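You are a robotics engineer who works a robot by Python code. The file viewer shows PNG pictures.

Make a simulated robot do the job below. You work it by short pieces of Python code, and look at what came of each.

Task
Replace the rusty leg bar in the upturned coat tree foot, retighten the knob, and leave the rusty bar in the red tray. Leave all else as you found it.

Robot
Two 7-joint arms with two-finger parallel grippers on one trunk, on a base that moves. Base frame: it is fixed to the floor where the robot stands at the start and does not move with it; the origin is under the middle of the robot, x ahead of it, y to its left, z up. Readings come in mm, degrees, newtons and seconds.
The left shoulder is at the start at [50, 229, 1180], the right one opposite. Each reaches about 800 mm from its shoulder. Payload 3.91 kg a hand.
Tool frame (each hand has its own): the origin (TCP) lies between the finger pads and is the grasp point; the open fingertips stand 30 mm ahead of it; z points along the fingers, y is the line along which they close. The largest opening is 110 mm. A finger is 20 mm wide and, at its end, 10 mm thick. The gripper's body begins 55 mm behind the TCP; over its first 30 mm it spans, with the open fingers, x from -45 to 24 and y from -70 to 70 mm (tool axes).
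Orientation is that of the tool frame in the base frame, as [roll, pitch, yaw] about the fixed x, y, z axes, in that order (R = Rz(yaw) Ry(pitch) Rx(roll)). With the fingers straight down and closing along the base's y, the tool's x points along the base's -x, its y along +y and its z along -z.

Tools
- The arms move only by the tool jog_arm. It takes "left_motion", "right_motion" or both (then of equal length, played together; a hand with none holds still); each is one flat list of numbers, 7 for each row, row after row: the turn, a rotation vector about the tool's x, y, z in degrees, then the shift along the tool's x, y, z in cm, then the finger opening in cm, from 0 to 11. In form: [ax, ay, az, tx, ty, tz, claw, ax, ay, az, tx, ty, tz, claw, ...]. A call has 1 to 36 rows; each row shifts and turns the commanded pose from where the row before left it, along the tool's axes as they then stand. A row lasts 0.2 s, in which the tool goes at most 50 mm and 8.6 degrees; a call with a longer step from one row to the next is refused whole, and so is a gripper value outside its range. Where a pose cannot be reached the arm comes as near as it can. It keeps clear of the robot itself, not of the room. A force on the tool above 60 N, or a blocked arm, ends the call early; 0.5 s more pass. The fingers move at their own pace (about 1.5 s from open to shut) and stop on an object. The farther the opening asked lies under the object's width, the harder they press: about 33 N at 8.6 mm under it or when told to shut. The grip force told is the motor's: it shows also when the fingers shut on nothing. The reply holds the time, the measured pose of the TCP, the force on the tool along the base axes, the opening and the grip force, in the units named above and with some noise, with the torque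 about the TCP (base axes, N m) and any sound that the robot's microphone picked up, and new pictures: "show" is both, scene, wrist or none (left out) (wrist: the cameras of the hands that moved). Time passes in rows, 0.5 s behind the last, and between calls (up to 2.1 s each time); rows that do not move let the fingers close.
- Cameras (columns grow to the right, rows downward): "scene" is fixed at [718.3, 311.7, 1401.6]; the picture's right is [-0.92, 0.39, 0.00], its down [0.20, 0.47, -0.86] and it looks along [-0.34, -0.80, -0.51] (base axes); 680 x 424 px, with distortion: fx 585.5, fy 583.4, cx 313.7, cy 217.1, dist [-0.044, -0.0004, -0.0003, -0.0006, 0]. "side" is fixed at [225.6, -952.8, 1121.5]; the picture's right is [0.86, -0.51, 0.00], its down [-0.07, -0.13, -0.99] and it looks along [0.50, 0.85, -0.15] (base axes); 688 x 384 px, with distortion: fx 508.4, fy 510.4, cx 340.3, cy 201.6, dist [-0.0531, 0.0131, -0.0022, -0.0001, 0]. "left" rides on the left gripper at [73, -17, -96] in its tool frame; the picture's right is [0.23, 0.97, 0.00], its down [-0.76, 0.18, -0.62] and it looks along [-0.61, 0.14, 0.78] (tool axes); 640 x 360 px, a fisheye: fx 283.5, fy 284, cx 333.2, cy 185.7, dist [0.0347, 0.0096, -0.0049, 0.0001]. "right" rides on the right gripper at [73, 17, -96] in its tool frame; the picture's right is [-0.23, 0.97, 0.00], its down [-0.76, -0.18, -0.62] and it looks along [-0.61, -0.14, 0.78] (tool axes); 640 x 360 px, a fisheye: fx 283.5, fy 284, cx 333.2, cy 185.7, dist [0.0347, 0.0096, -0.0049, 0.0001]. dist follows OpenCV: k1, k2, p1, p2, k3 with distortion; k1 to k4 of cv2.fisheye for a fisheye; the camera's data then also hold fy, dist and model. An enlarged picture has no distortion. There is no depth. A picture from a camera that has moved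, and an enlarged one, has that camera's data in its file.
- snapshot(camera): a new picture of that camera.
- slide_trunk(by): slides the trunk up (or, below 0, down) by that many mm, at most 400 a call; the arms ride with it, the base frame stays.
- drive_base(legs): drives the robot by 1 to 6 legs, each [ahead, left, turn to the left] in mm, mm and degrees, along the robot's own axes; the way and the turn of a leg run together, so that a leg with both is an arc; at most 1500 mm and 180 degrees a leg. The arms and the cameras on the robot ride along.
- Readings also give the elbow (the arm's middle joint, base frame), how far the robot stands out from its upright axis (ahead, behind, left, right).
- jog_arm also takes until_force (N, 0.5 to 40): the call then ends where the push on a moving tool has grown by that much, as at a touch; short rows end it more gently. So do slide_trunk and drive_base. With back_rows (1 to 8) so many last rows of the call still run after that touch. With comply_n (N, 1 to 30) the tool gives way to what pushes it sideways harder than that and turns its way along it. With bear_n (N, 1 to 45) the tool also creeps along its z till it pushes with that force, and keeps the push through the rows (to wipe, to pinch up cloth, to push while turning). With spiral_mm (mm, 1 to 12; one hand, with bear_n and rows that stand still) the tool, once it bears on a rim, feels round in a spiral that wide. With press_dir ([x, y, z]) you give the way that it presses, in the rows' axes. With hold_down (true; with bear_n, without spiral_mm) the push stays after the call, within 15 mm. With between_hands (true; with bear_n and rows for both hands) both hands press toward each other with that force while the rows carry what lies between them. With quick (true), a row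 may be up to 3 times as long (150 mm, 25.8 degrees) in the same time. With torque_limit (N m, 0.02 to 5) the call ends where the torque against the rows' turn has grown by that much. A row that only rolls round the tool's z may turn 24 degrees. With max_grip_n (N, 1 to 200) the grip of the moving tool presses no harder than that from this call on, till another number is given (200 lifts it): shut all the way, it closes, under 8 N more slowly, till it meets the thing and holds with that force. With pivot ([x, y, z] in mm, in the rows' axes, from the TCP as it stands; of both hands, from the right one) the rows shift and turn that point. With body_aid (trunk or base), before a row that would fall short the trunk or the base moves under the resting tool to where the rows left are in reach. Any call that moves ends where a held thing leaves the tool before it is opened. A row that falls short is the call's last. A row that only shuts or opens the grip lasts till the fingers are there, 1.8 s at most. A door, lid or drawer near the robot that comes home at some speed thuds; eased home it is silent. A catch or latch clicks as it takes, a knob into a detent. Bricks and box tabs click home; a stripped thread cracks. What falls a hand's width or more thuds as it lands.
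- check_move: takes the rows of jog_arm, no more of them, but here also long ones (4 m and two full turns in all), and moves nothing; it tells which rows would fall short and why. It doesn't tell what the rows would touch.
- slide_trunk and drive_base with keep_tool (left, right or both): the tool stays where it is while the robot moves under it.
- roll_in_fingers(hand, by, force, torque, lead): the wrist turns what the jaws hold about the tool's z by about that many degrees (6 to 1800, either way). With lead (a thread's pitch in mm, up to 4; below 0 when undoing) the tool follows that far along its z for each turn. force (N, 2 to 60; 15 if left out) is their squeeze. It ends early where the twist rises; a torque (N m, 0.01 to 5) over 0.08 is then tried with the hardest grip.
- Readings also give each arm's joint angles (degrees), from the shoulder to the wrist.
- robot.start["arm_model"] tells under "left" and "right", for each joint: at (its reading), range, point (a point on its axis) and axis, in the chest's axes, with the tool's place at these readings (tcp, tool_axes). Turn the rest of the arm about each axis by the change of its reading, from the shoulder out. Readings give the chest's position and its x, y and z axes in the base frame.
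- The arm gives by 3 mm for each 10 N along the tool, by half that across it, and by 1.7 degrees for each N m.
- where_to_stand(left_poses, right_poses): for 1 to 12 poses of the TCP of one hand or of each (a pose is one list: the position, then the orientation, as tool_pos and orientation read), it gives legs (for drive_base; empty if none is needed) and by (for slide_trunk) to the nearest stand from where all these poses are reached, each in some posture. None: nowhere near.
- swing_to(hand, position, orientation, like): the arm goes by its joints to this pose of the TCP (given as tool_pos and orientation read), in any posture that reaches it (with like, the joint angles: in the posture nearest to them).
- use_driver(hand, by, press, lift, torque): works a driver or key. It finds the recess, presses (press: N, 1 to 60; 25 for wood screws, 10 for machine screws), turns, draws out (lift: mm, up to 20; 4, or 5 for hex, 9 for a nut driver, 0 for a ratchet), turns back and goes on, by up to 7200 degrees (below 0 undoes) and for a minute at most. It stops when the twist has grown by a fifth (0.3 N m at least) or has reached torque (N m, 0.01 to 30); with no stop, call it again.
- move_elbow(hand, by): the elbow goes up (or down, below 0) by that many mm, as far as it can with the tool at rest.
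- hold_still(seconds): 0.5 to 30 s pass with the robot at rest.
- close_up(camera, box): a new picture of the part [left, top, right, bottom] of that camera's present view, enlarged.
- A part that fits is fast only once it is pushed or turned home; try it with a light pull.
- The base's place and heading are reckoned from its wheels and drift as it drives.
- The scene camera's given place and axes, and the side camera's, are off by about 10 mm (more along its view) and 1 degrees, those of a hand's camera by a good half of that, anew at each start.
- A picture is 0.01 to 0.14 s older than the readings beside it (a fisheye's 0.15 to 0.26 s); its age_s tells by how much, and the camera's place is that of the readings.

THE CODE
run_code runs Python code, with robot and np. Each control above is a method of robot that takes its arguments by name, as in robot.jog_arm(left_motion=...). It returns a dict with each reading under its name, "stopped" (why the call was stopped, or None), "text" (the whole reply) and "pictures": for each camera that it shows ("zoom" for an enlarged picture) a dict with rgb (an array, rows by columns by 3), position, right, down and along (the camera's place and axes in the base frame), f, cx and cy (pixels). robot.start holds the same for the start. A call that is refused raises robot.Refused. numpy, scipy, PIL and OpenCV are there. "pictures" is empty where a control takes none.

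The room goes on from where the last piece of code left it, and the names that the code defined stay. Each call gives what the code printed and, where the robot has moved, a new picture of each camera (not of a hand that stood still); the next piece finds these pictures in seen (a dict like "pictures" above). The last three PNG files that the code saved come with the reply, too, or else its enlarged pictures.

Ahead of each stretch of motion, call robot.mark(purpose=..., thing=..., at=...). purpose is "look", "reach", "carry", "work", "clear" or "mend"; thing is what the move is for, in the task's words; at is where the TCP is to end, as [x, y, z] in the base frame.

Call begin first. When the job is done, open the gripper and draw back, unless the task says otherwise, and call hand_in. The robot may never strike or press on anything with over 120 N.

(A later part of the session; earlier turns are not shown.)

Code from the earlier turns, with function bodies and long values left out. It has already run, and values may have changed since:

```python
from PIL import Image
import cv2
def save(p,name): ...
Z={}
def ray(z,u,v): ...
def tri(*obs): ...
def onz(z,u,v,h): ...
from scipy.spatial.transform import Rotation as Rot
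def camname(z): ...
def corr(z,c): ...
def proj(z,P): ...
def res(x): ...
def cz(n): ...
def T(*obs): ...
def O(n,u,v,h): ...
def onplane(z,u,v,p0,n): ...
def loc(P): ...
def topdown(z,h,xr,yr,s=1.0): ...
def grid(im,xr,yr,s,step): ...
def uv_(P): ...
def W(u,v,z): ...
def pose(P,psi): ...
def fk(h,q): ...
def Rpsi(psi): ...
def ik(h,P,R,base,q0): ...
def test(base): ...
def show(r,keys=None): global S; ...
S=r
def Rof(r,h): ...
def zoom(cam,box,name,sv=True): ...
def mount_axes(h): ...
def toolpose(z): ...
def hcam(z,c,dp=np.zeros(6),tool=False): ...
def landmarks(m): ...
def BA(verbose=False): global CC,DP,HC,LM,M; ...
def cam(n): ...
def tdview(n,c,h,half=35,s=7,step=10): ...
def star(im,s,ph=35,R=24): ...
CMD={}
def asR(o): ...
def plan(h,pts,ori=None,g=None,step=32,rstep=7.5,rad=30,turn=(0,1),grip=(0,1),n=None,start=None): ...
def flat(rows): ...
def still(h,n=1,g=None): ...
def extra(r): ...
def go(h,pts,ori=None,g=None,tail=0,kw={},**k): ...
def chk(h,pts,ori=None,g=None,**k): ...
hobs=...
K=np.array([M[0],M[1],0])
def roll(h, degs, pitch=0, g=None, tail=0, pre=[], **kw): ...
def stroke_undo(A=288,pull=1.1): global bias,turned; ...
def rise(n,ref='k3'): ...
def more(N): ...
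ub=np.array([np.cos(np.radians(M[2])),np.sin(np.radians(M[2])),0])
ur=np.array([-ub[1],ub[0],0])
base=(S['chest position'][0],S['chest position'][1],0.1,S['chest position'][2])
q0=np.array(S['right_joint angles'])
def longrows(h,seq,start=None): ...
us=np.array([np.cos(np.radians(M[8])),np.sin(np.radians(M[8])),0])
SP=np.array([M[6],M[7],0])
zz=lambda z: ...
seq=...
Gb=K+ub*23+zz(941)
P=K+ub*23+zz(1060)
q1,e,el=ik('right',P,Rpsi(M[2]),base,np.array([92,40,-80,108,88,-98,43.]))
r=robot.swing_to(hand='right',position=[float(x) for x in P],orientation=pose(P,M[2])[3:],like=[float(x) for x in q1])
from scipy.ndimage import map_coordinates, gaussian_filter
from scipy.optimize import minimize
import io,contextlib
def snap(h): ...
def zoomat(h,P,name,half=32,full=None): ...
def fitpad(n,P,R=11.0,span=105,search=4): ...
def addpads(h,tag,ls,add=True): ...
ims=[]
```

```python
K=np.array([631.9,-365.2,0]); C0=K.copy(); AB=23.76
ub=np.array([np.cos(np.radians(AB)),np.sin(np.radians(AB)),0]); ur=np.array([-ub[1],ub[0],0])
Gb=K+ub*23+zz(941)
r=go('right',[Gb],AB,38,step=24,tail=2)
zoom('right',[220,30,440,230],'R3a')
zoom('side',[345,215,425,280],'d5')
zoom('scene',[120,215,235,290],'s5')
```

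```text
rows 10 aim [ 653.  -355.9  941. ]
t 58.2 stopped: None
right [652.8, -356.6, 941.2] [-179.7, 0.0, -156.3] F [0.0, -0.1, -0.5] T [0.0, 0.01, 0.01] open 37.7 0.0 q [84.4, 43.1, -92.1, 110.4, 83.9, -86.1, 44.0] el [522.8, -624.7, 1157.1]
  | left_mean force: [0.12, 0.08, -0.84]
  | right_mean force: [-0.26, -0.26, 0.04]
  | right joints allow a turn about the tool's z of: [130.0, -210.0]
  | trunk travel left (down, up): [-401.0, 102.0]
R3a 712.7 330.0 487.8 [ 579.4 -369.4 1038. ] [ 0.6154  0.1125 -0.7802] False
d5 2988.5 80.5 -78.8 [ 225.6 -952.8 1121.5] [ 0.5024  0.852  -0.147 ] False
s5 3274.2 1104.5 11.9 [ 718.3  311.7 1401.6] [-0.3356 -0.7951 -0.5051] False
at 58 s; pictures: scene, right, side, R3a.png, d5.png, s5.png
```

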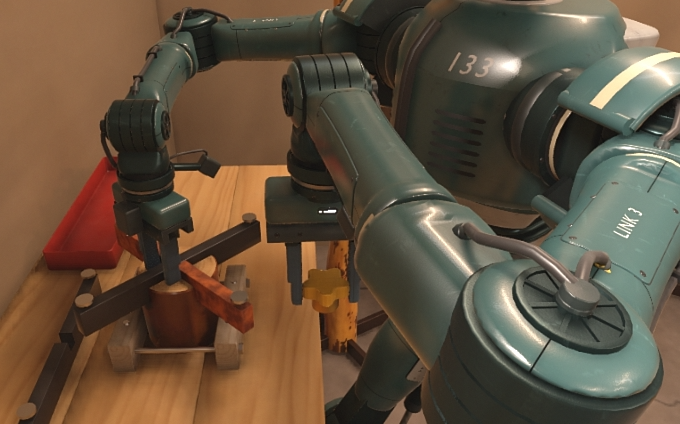

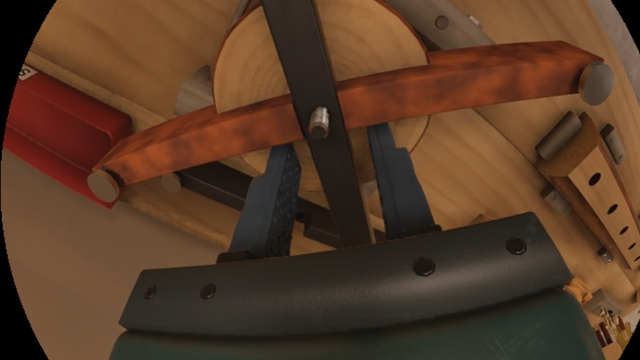

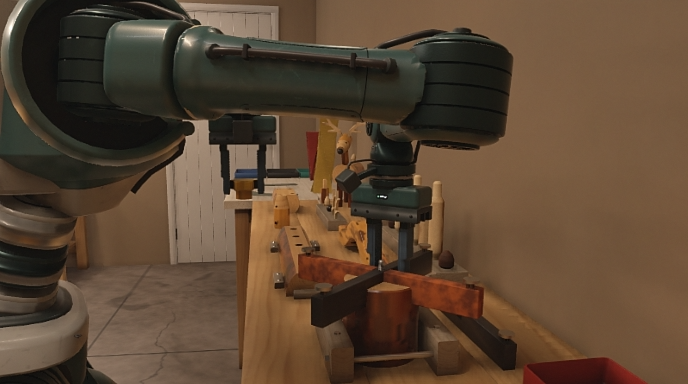

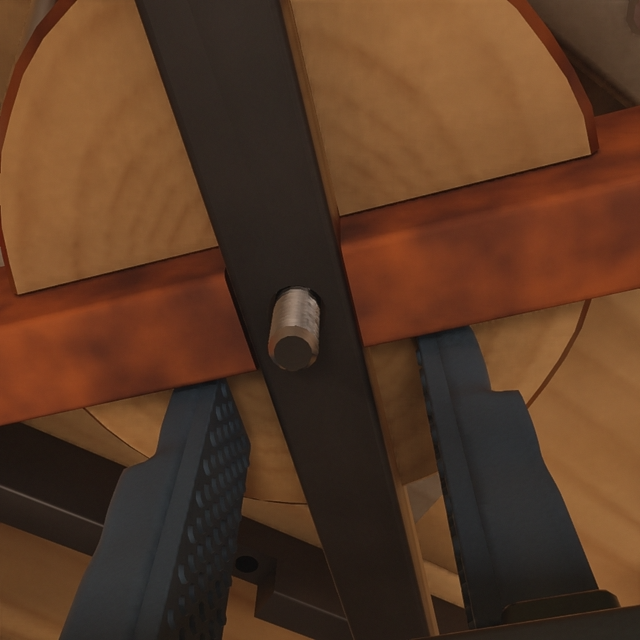

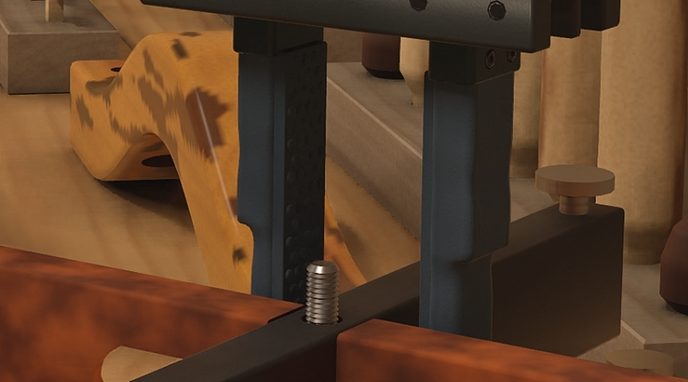

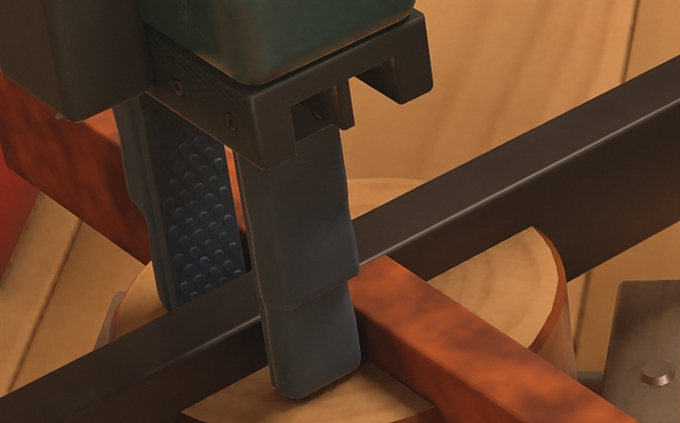

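```python
def grip(h,g,n=3,**kw):
    r=robot.jog_arm(**{h+'_motion':flat(still(h,n,g))},**kw); CMD[h]['g']=g; show(r,[h]); print('mean',r.get(h+'_mean force')); 
    if 'sound' in r['text']: extra(r)
    return r
def tcam(n): return hcam(Z[n],HC[Z[n]['cam']],tool=True)
print('stud in tool',onz(tcam('R3a'),293,353,941-936.7))
r=grip('right',0)
zoom('right',[220,30,440,230],'B_seat')
robot.mark(purpose='carry',thing='black leg bar (lift it off the rusty one)',at=[float(x) for x in Gb+zz(45)])
r=go('right',[Gb+zz(45)],step=6,tail=2,kw=dict(until_force=25))
zoom('right',[220,30,440,230],'B_up')
zoom('side',[280,205,530,345],'d6')
```

```text
stud in tool [22.7 -0.1  4.3]
t 59.4 stopped: None
right [652.8, -356.4, 941.2] [-179.7, 0.0, -156.3] F [-0.4, 0.4, -0.2] T [0.0, 0.02, 0.0] open 18.6 33.1 q [84.4, 43.1, -92.1, 110.4, 83.9, -86.1, 44.0] el [522.8, -624.7, 1157.1]
mean [-0.05, 0.03, 0.06]
B_seat 712.7 330.0 487.8 [ 579.3 -369.2 1037.9] [ 0.6155  0.1124 -0.7801] False
rows 12 aim [ 653.  -355.9  986. ]
t 62.3 stopped: None
right [653.5, -356.1, 985.8] [180.0, -0.1, -156.3] F [0.2, 0.1, -4.2] T [0.03, -0.12, -0.02] open 18.6 33.0 q [88.3, 43.4, -88.4, 111.0, 89.1, -90.8, 44.0] el [521.7, -624.2, 1170.7]
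  | left_mean force: [0.1, 0.09, -0.91]
  | right_mean force: [0.12, 0.08, -4.43]
  | right joints allow a turn about the tool's z of: [120.0, -210.0]
  | trunk travel left (down, up): [-401.0, 102.0]
B_up 712.7 330.0 487.8 [ 579.1 -369.7 1082.6] [ 0.611   0.1144 -0.7833] False
d6 1373.0 166.3 -9.2 [ 225.6 -952.8 1121.5] [ 0.5024  0.852  -0.147 ] False
at 62 s; pictures: scene, right, side, B_seat.png, B_up.png, d6.png
```

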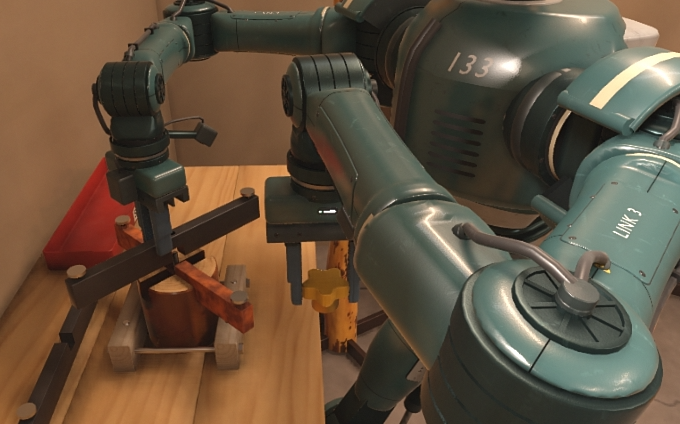

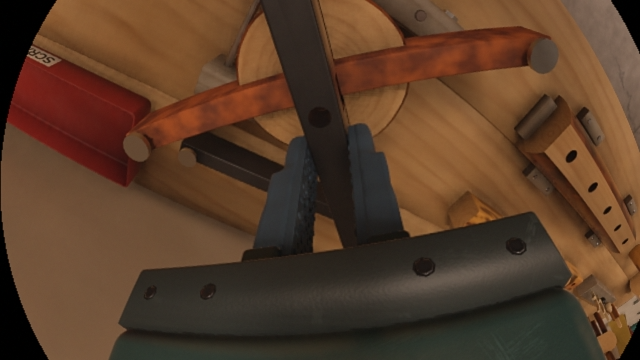

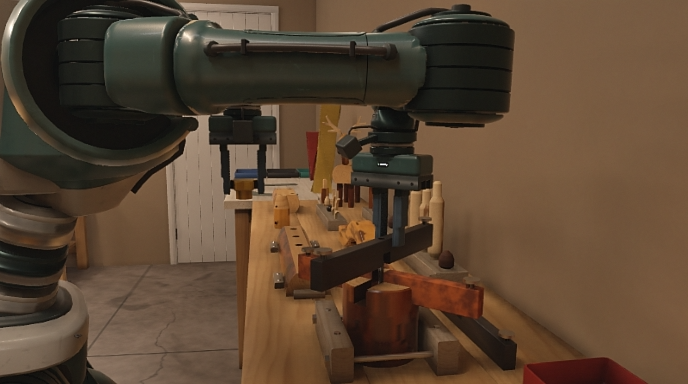

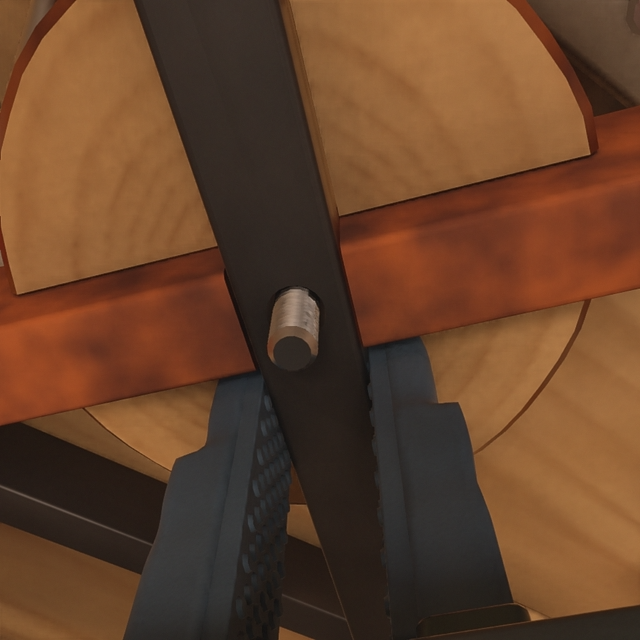

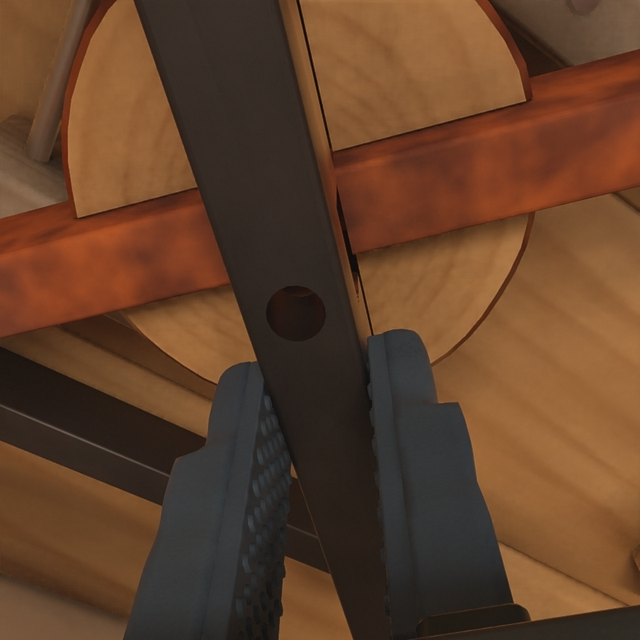

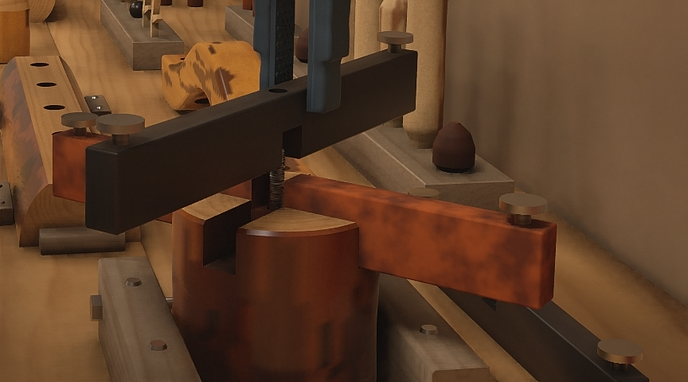

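```python
def ev(a): return np.array([np.cos(np.radians(a)),np.sin(np.radians(a)),0])
AP=58; PK=W(60,-315,0); Gp=PK+ev(AP)*23
us=ev(M[8]); SP=np.array([M[6],M[7],0])
seq=[(Gb+zz(85),AB),(Gp+zz(1020),AP),(Gp+zz(855),AP),(Gp+zz(1000),AP),(K+ur*21+zz(1000),113.75),(K+ur*21+zz(941),113.75),(K+ur*21+zz(1020),113.75),(W(190,-320,1000),69),(W(190,-320,858),69),(W(190,-320,1000),69),(SP+us*21+zz(1000),70),(SP+us*21+zz(855),70),(SP+us*21+zz(1010),70),(K+ur*21+zz(1010),113.75),(K+ur*21+zz(941),113.75)]
t=robot.check_move(right_motion=flat(longrows('right',seq)))['text']; print(t, Gp)
if 'every row' in t:
    robot.mark(purpose='carry',thing='black leg bar (set it aside on the table)',at=[float(x) for x in Gp+zz(855)])
    r=go('right',[Gb+zz(85),Gp+zz(1015),Gp+zz(864)],AP,step=36,rad=[22,60],turn=(0.08,0.8),tail=2)
    zoom('scene',[100,150,320,290],'s6')
```

```text
every row is in reach [ 587.21706456 -661.27480511    0.        ]
rows 18 aim [ 587.2 -661.3  864. ]
t 65.9 stopped: None
right [587.5, -662.0, 863.6] [179.8, 0.2, -121.9] F [0.8, 0.5, -5.2] T [0.09, -0.07, 0.0] open 18.6 33.3 q [69.2, 86.4, -92.2, 104.2, 82.9, -68.1, -38.8] el [316.9, -735.1, 1166.7]
  | left_mean force: [-0.09, -0.15, -0.71]
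  | right_mean force: [0.18, 0.11, -4.4]
  | right joints allow a turn about the tool's z of: [210.0, -130.0]
  | trunk travel left (down, up): [-401.0, 102.0]
s6 1753.3 652.5 202.8 [ 718.3  311.7 1401.6] [-0.3356 -0.7951 -0.5051] False
at 66 s; pictures: scene, right, side, s6.png
```

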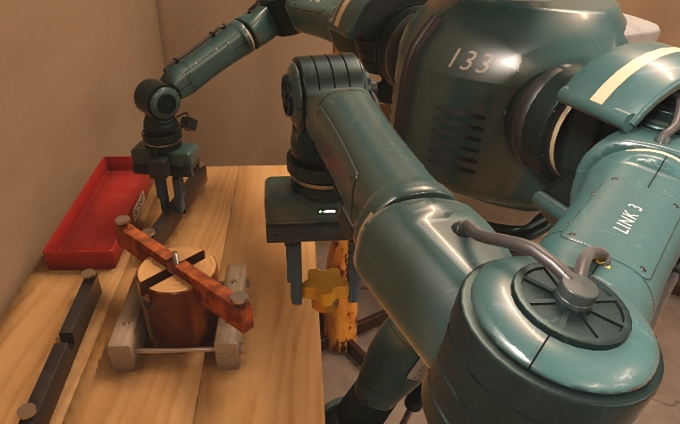

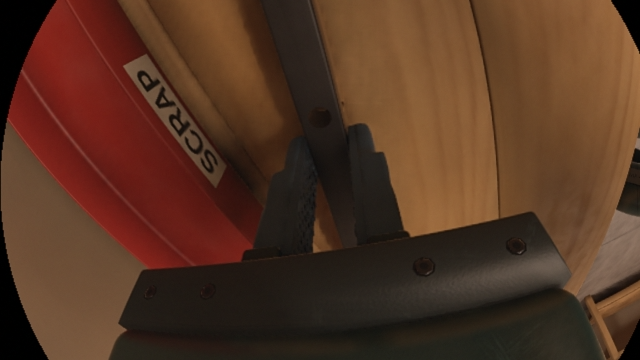

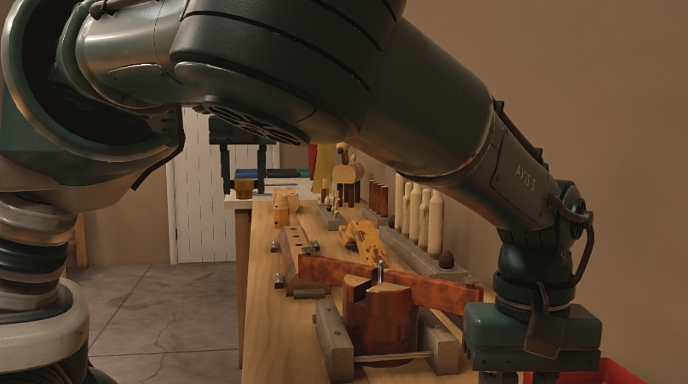

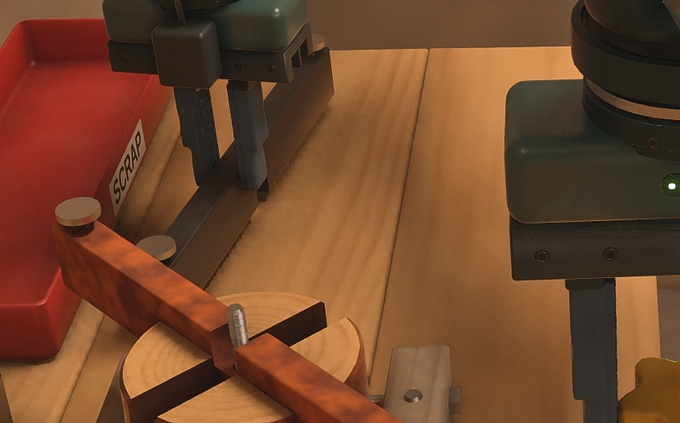

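```python
r=go('right',[Gp+zz(854.5)],step=3,tail=2)
```

```text
rows 7 aim [ 587.2 -661.3  854.5]
t 67.4 stopped: None
right [587.9, -661.1, 854.9] [179.8, 0.1, -121.9] F [-0.4, 0.2, -2.4] T [-0.02, 0.03, -0.01] open 18.6 32.7 q [68.2, 85.6, -92.7, 103.5, 82.4, -66.9, -38.5] el [323.0, -733.8, 1165.6]
  | left_mean force: [-0.13, 0.53, -1.18]
  | right_mean force: [-0.4, 0.04, -2.97]
  | right joints allow a turn about the tool's z of: [210.0, -130.0]
  | trunk travel left (down, up): [-403.0, 100.0]
at 67 s; pictures: scene, right, side
```

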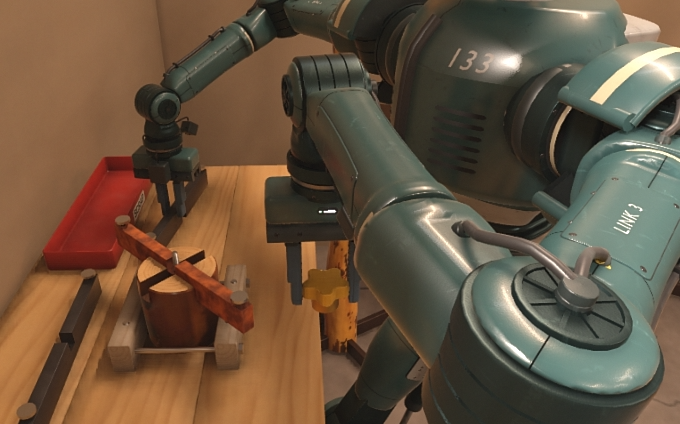

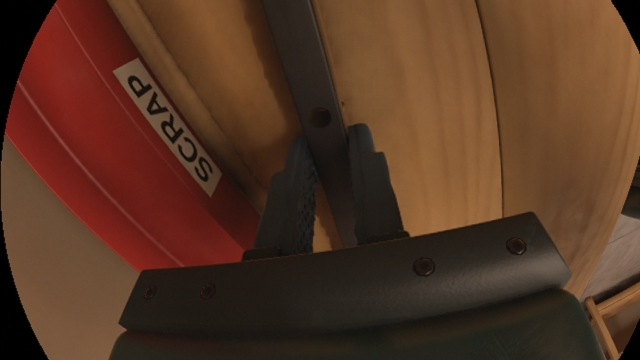

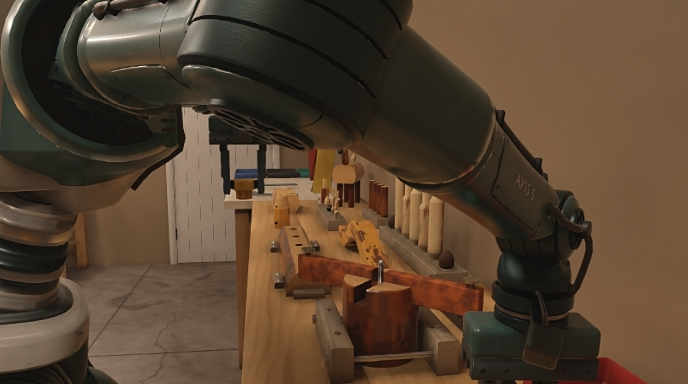

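```python
rows=[[0,0,0,0,0,0.09,0],[0]*7,[0]*6+[3.8]]
r=robot.jog_arm(right_motion=flat(rows)); CMD['right']['p']=Gp+zz(853.6); CMD['right']['g']=38; show(r,['right']); extra(r)
PARK=CMD['right']['p'].copy()
zoom('right',[220,30,440,230],'B_park')
AR=AB+90; Gr=K+ur*22+zz(941)
robot.mark(purpose='reach',thing='rusty leg bar',at=[float(x) for x in Gr])
r=go('right',[Gp+zz(1000),Gr+zz(55),Gr],AR,38,step=36,rad=[70,30],turn=(0.12,0.85),tail=2)
zoom('right',[220,30,440,230],'R4a')
zoom('scene',[120,215,235,290],'s7')
```

```text
t 68.5 stopped: None
right [587.9, -660.7, 854.6] [179.8, 0.1, -121.9] F [0.1, 0.1, 0.3] T [-0.03, 0.03, -0.03] open 37.9 0.1 q [68.1, 85.5, -92.7, 103.4, 82.3, -66.7, -38.5] el [318.6, -736.0, 1166.0]
  | left_mean force: [0.09, 0.05, -0.91]
  | right_mean force: [-0.15, -0.09, 0.09]
  | right joints allow a turn about the tool's z of: [210.0, -130.0]
  | trunk travel left (down, up): [-403.0, 100.0]
B_park 712.7 330.0 487.8 [ 534.7 -714.1  951.3] [ 0.4392  0.4412 -0.7826] False
rows 18 aim [ 623.  -345.1  941. ]
t 72.2 stopped: None
right [624.5, -346.0, 941.4] [179.8, 0.1, -66.3] F [0.2, -0.3, 0.5] T [-0.01, 0.01, -0.01] open 37.9 0.1 q [77.8, 43.4, -85.8, 116.3, 80.3, -90.1, -41.1] el [515.4, -625.9, 1135.8]
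  | left_mean force: [0.08, 0.24, -1.02]
  | right_mean force: [-0.18, -0.07, -0.62]
  | right joints allow a turn about the tool's z of: [210.0, -130.0]
  | trunk travel left (down, up): [-403.0, 100.0]
R4a 712.7 330.0 487.8 [ 637.  -418.9 1037.9] [-0.1171  0.6127 -0.7816] False
s7 3274.2 1104.5 11.9 [ 718.3  311.7 1401.6] [-0.3356 -0.7951 -0.5051] False
at 72 s; pictures: scene, right, side, B_park.png, R4a.png, s7.png
```

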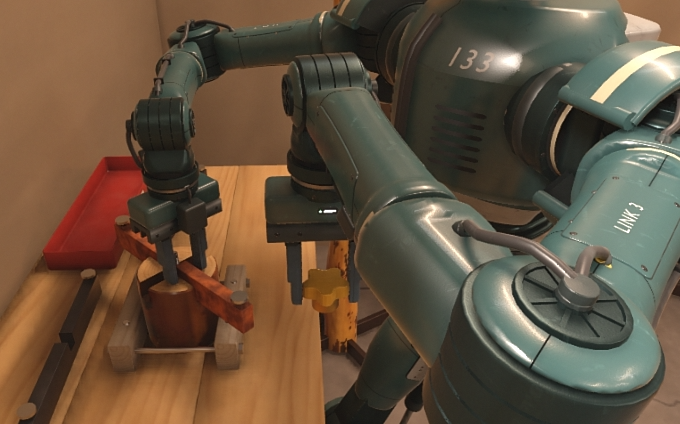

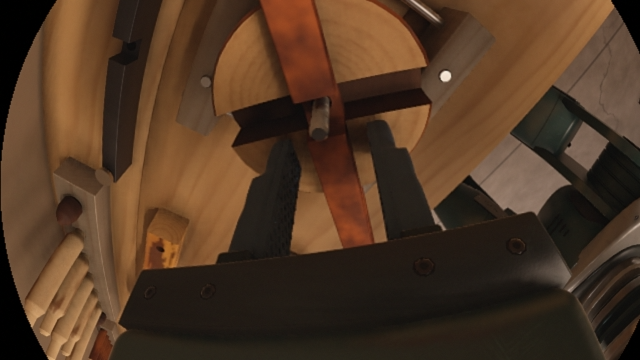

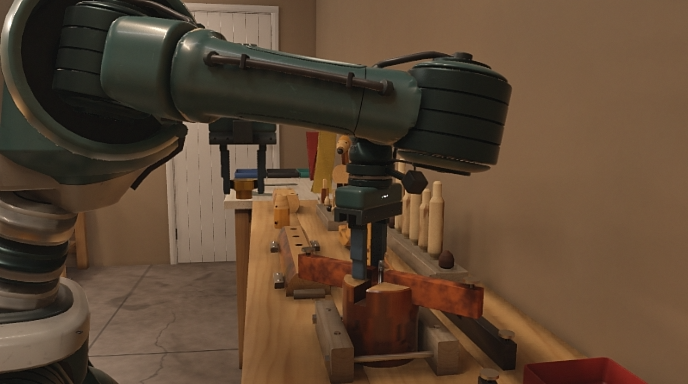

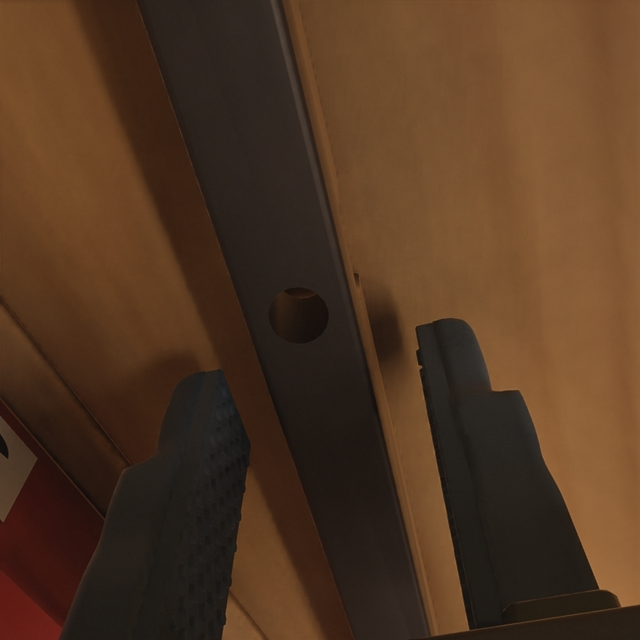

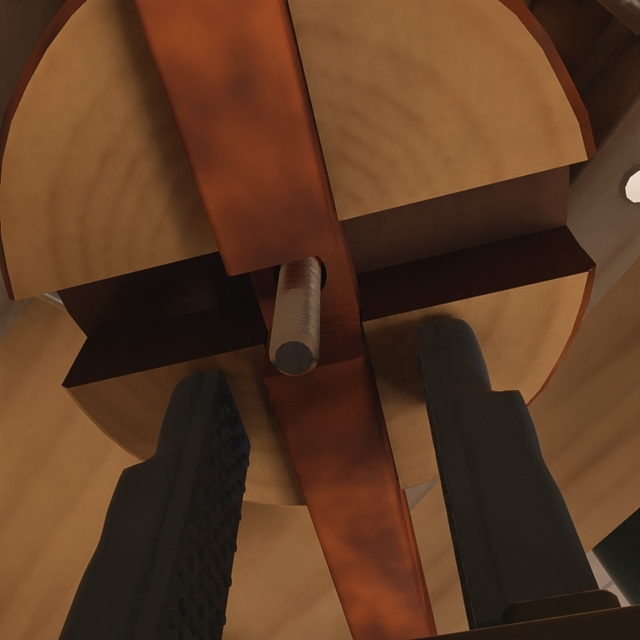

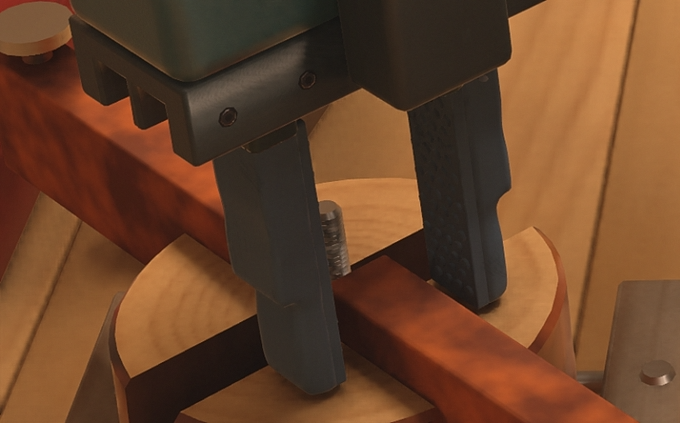

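```python
print('stud in tool',onz(tcam('R4a'),294.5,358,941-936.7))
r=grip('right',0)
zoom('right',[220,30,440,230],'R_seat',False)
robot.mark(purpose='carry',thing='rusty leg bar',at=[float(x) for x in Gr+zz(60)])
r=go('right',[Gr+zz(60)],step=6,tail=2,kw=dict(until_force=25))
zoom('right',[220,30,440,230],'R_up')
zoom('side',[330,215,440,300],'d_Rup')
zoom('scene',[120,215,235,290],'s_Rup')
```

```text
stud in tool [21.8 -0.1  4.3]
t 73.4 stopped: None
right [624.5, -346.0, 941.5] [179.9, 0.1, -66.3] F [-0.3, -0.1, -0.1] T [-0.01, -0.05, 0.02] open 18.5 32.8 q [77.8, 43.5, -85.8, 116.3, 80.3, -90.1, -41.1] el [515.4, -625.9, 1135.8]
mean [-0.23, -0.14, 0.2]
R_seat 712.7 330.0 487.8 [ 637.  -418.9 1038. ] [-0.1167  0.6128 -0.7816] False
rows 15 aim [ 623.  -345.1 1001. ]
t 76.8 stopped: None
right [623.8, -345.3, 1001.0] [-180.0, 0.2, -66.2] F [-0.1, -0.1, -4.5] T [0.09, 0.06, 0.06] open 18.4 33.2 q [83.3, 43.5, -80.9, 117.5, 87.6, -96.1, -40.1] el [520.7, -627.9, 1157.9]
  | left_mean force: [-0.08, -0.04, -0.68]
  | right_mean force: [-0.21, -0.14, -4.27]
  | right joints allow a turn about the tool's z of: [210.0, -130.0]
  | trunk travel left (down, up): [-403.0, 100.0]
R_up 712.7 330.0 487.8 [ 638.1 -418.5 1098. ] [-0.1133  0.6141 -0.7811] False
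d_Rup 2280.0 142.5 -60.1 [ 225.6 -952.8 1121.5] [ 0.5024  0.852  -0.147 ] False
s_Rup 3274.2 1104.5 11.9 [ 718.3  311.7 1401.6] [-0.3356 -0.7951 -0.5051] False
at 77 s; pictures: scene, right, side, R_up.png, d_Rup.png, s_Rup.png
```

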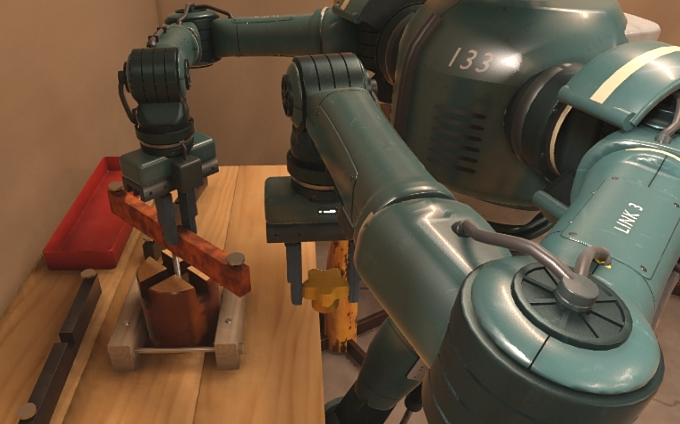

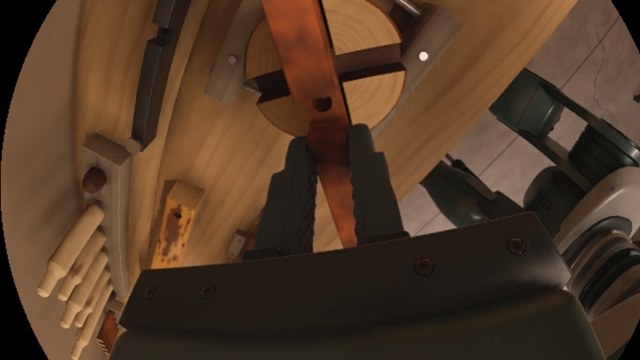

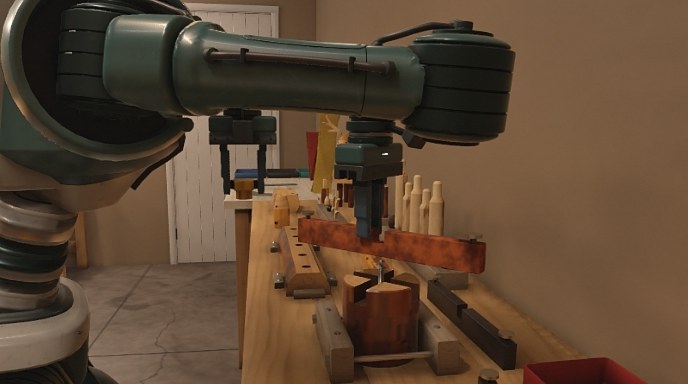

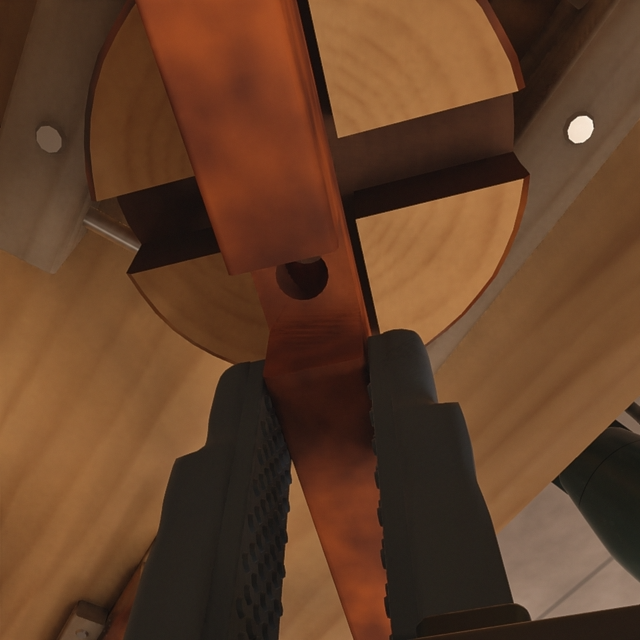

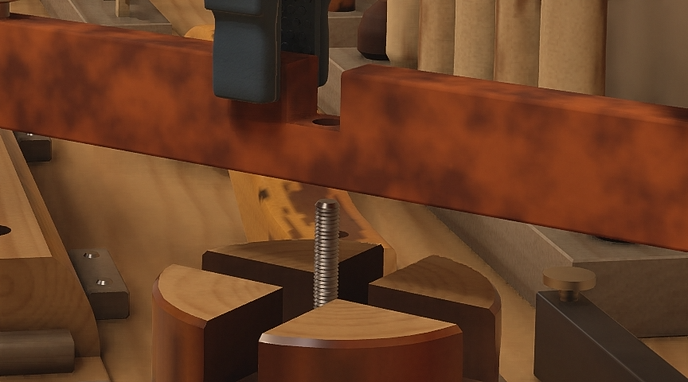

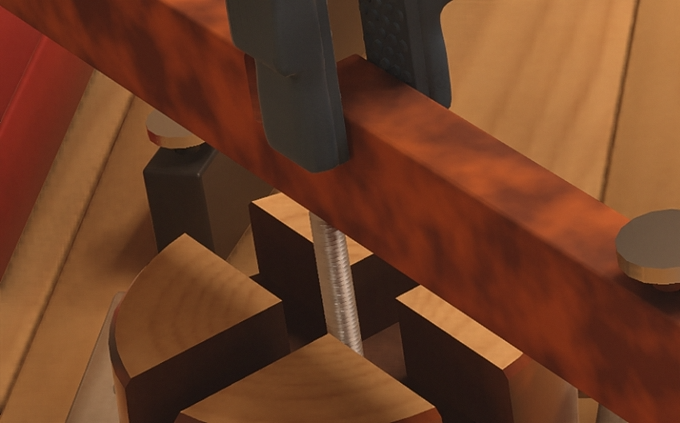

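```python
f0={k:v for k,v in robot.start['pictures']['right'].items() if k in('f','fy','cx','cy','dist','model')}
z=dict(cam('R1a')); z.update(f0)
rim=np.array([uv_(onz(z,*p,838)) for p in [(129,110),(144,174),(379,136),(366,197)]]); print(rim)
vc=rim[:,1].mean(); assert abs(vc+343)<10
TR=W(187,-343,0); Gt=TR+ev(69)*22
robot.mark(purpose='carry',thing='rusty leg bar to the red tray',at=[float(x) for x in Gt+zz(857)])
r=go('right',[Gr+zz(85),Gt+zz(1020),Gt+zz(868)],69,step=36,rad=[18,60],turn=(0.08,0.75),tail=2)
zoom('scene',[20,140,220,290],'s8')
```

```text
[[ 140.4 -524.   838. ]
 [ 260.2 -528.9  838. ]
 [ 148.5 -154.4  838. ]
 [ 259.  -150.2  838. ]]
rows 20 aim [ 691.4 -731.9  868. ]
t 80.9 stopped: None
right [691.2, -732.3, 867.9] [-180.0, -0.1, -111.1] F [-0.6, 0.7, -4.6] T [0.1, -0.06, -0.01] open 18.4 32.6 q [69.7, 69.5, -85.1, 69.2, 88.3, -74.1, -69.1] el [401.6, -708.0, 1141.7]
  | left_mean force: [-0.09, -0.15, -0.98]
  | right_mean force: [-0.1, 0.23, -4.43]
  | right joints allow a turn about the tool's z of: [240.0, -100.0]
  | trunk travel left (down, up): [-403.0, 100.0]
s8 1627.5 883.1 217.3 [ 718.3  311.7 1401.6] [-0.3356 -0.7951 -0.5051] False
at 81 s; pictures: scene, right, side, s8.png
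```

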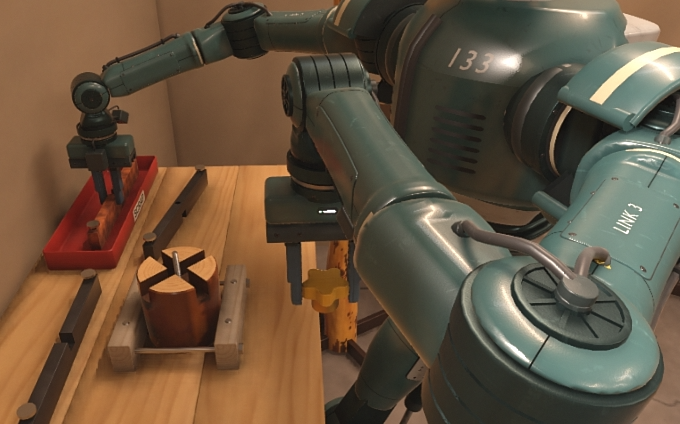

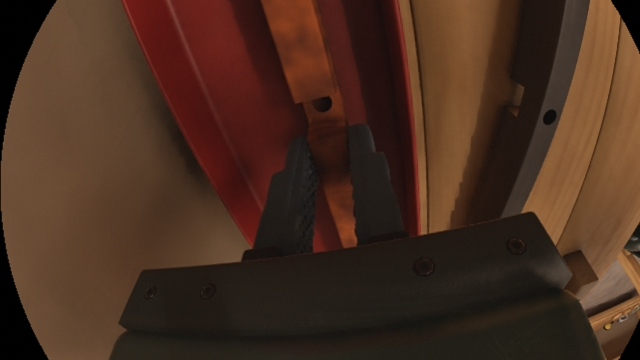

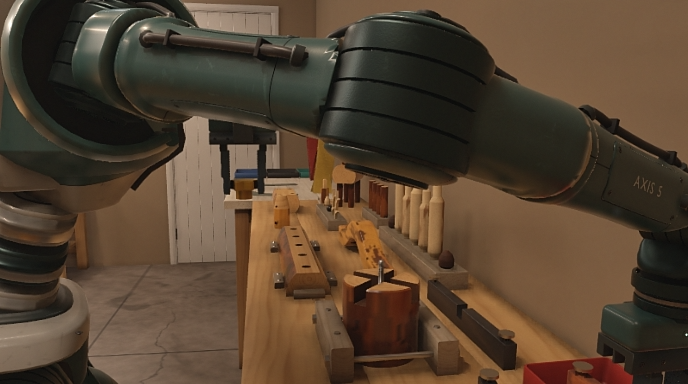

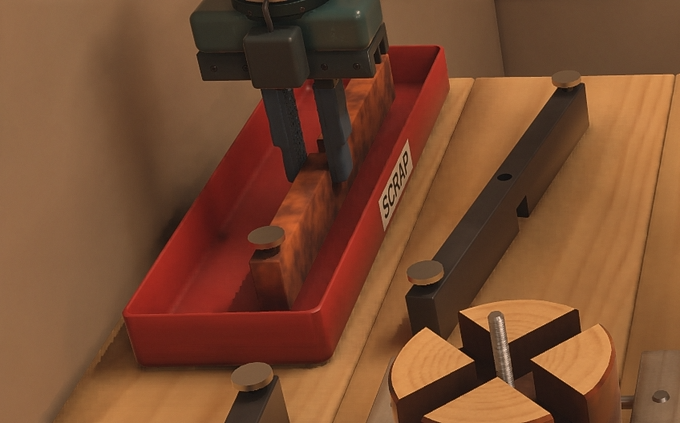

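```python
r=go('right',[Gt+zz(856.5)],step=3,tail=2)
```

```text
rows 8 aim [ 691.4 -731.9  856.5]
t 82.6 stopped: None
right [690.4, -732.3, 859.0] [-179.7, 0.0, -111.0] F [1.5, -0.4, 1.5] T [0.09, -0.08, -0.04] open 18.4 32.9 q [68.6, 69.0, -85.1, 68.5, 88.3, -72.8, -69.3] el [401.5, -709.4, 1135.9]
  | left_mean force: [-0.07, 0.44, -1.03]
  | right_mean force: [1.49, -1.28, 2.05]
  | right joints allow a turn about the tool's z of: [240.0, -100.0]
  | trunk travel left (down, up): [-403.0, 100.0]
at 83 s; pictures: scene, right, side
```

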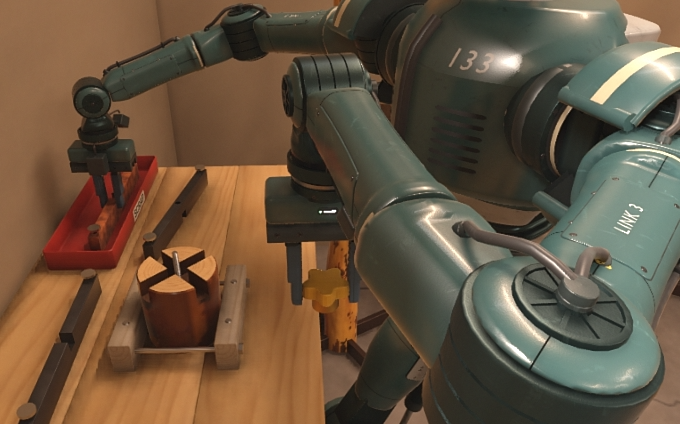

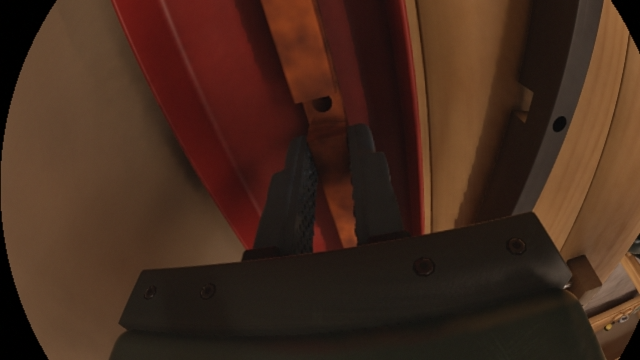

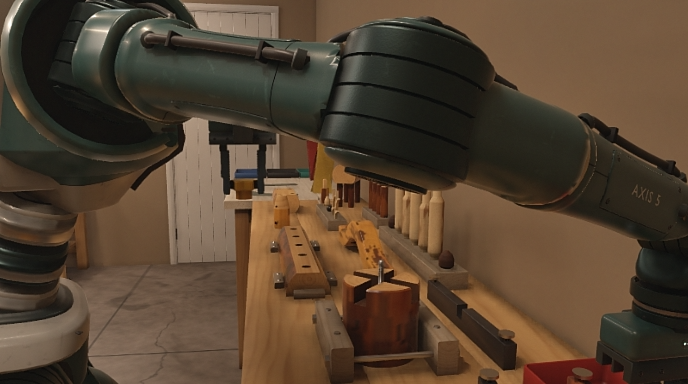

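```python
robot.mark(purpose='clear',thing='rusty leg bar',at=[float(x) for x in Gt+zz(930)])
r=grip('right',38,1)
AS=M[8]; Gs=SP+us*22
robot.mark(purpose='reach',thing='new leg bar',at=[float(x) for x in Gs+zz(854)])
r=go('right',[Gt+zz(935),Gs+zz(935),Gs+zz(878)],AS,38,step=38,rad=[45,45],tail=2)
zoom('right',[220,30,440,230],'S1')
zoom('right',[280,50,370,140],'S1z')
```

```text
t 84.2 stopped: None
right [690.2, -732.1, 859.0] [-179.9, -0.1, -111.1] F [0.3, 1.0, -0.2] T [0.03, 0.0, 0.03] open 37.8 0.0 q [68.6, 68.9, -85.1, 68.4, 88.4, -73.0, -69.3] el [401.5, -709.4, 1135.9]
mean [0.5, -0.1, -0.69]
rows 18 aim [ 806.9 -345.9  878. ]
t 88.0 stopped: None
right [807.4, -345.1, 878.9] [-179.8, -0.3, -109.7] F [0.5, 0.1, -0.1] T [0.02, -0.02, 0.0] open 37.8 0.1 q [75.1, 21.5, -84.9, 61.6, 77.7, -83.2, -29.9] el [567.7, -521.3, 1109.3]
  | left_mean force: [-0.26, 0.32, -0.98]
  | right_mean force: [-0.35, -0.19, 0.33]
  | right joints allow a turn about the tool's z of: [200.0, -140.0]
  | trunk travel left (down, up): [-403.0, 100.0]
S1 712.7 330.0 487.8 [ 766.4 -407.7  974.2] [ 0.338   0.5203 -0.7843] False
S1z 1795.1 376.8 931.0 [ 766.4 -407.7  974.2] [ 0.338   0.5203 -0.7843] False
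at 88 s; pictures: scene, right, side, S1.png, S1z.png
```

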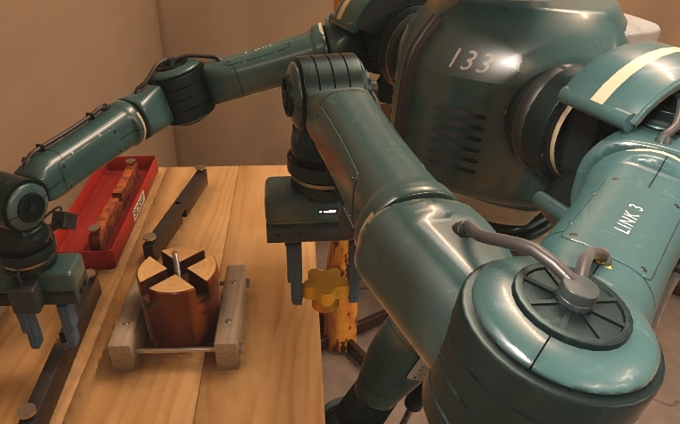

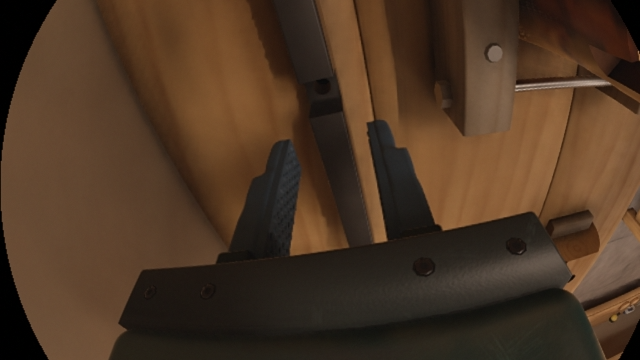

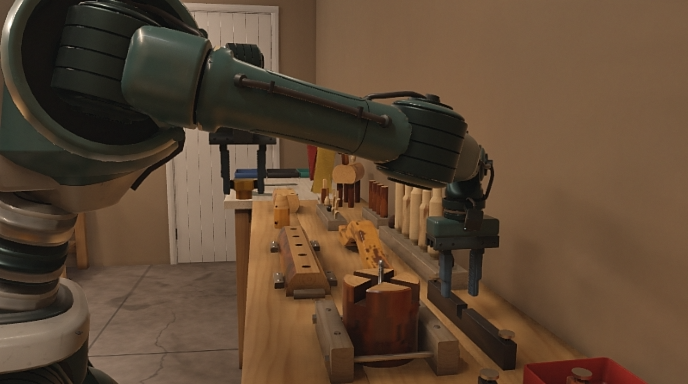

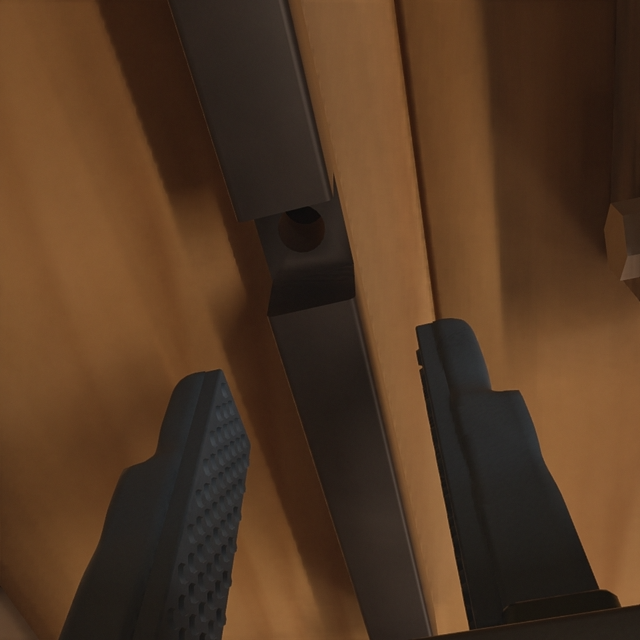

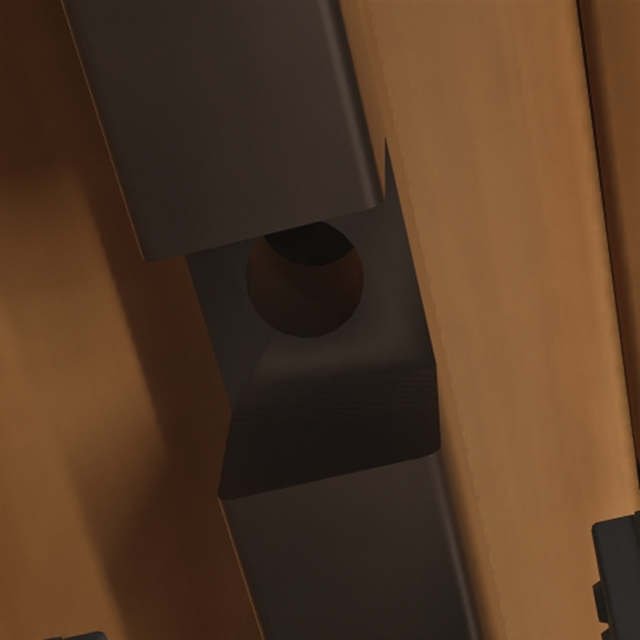

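```python
print('rusty hole in tool',onz(tcam('R_up'),302,275,37.2),'notch edge',onz(tcam('R_up'),283,265,18.7))
hz=878.5-854.6
hs=onz(tcam('S1z'),305,279,37.2+hz); print('spare hole in tool',hs,'notch edge',onz(tcam('S1z'),262,235,18.7+hz))
print('world',onz(cam('S1z'),305,279,817.5),SP)
print('edge L',onz(tcam('S1'),170,0,19.5+hz),onz(tcam('S1'),342,638,19.5+hz),' rusty',onz(tcam('R_up'),136,0,19.5),onz(tcam('R_up'),354,638,19.5))
```

```text
rusty hole in tool [21.9  0.1 37.2] notch edge [31.4 -0.  18.7]
spare hole in tool [22.7 -0.6 61.1] notch edge [32.6 -0.7 42.6]
world [ 800.2 -367.1  817.5] [ 799.45119686 -366.62604712    0.        ]
edge L [68.9 -9.6 43.4] [-92.7 -18.2  43.4]  rusty [70.7 -9.3 19.5] [-64.9  -9.1  19.5]
at 88 s; pictures: none, as the robot has not moved
```

```python
Gs2=Gs+Rpsi(AS)@[0.9,-0.7,0]
r=go('right',[Gs2+zz(853.8)],step=10)
r=grip('right',0)
zoom('right',[220,30,440,230],'S_tab')
```

```text
rows 4 aim [ 807.2 -347.   853.8]
t 89.2 stopped: None
right [806.4, -346.9, 854.3] [-179.8, -0.2, -109.6] F [0.3, 0.5, -0.4] T [0.04, -0.01, -0.02] open 37.8 0.0 q [73.9, 20.7, -87.2, 59.4, 78.3, -80.0, -30.8] el [569.5, -520.6, 1101.0]
  | right joints allow a turn about the tool's z of: [200.0, -140.0]
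  | trunk travel left (down, up): [-403.0, 100.0]
t 90.4 stopped: None
right [806.3, -347.0, 854.2] [-179.9, -0.2, -109.8] F [-0.4, -0.3, 0.2] T [-0.02, 0.0, 0.01] open 18.7 33.0 q [73.9, 20.7, -87.2, 59.4, 78.2, -80.0, -30.8] el [567.3, -516.8, 1098.3]
mean [-0.26, -0.07, 0.19]
S_tab 712.7 330.0 487.8 [ 767.  -408.4  950.8] [ 0.3373  0.5204 -0.7845] False
at 90 s; pictures: scene, right, side, S_tab.png
```

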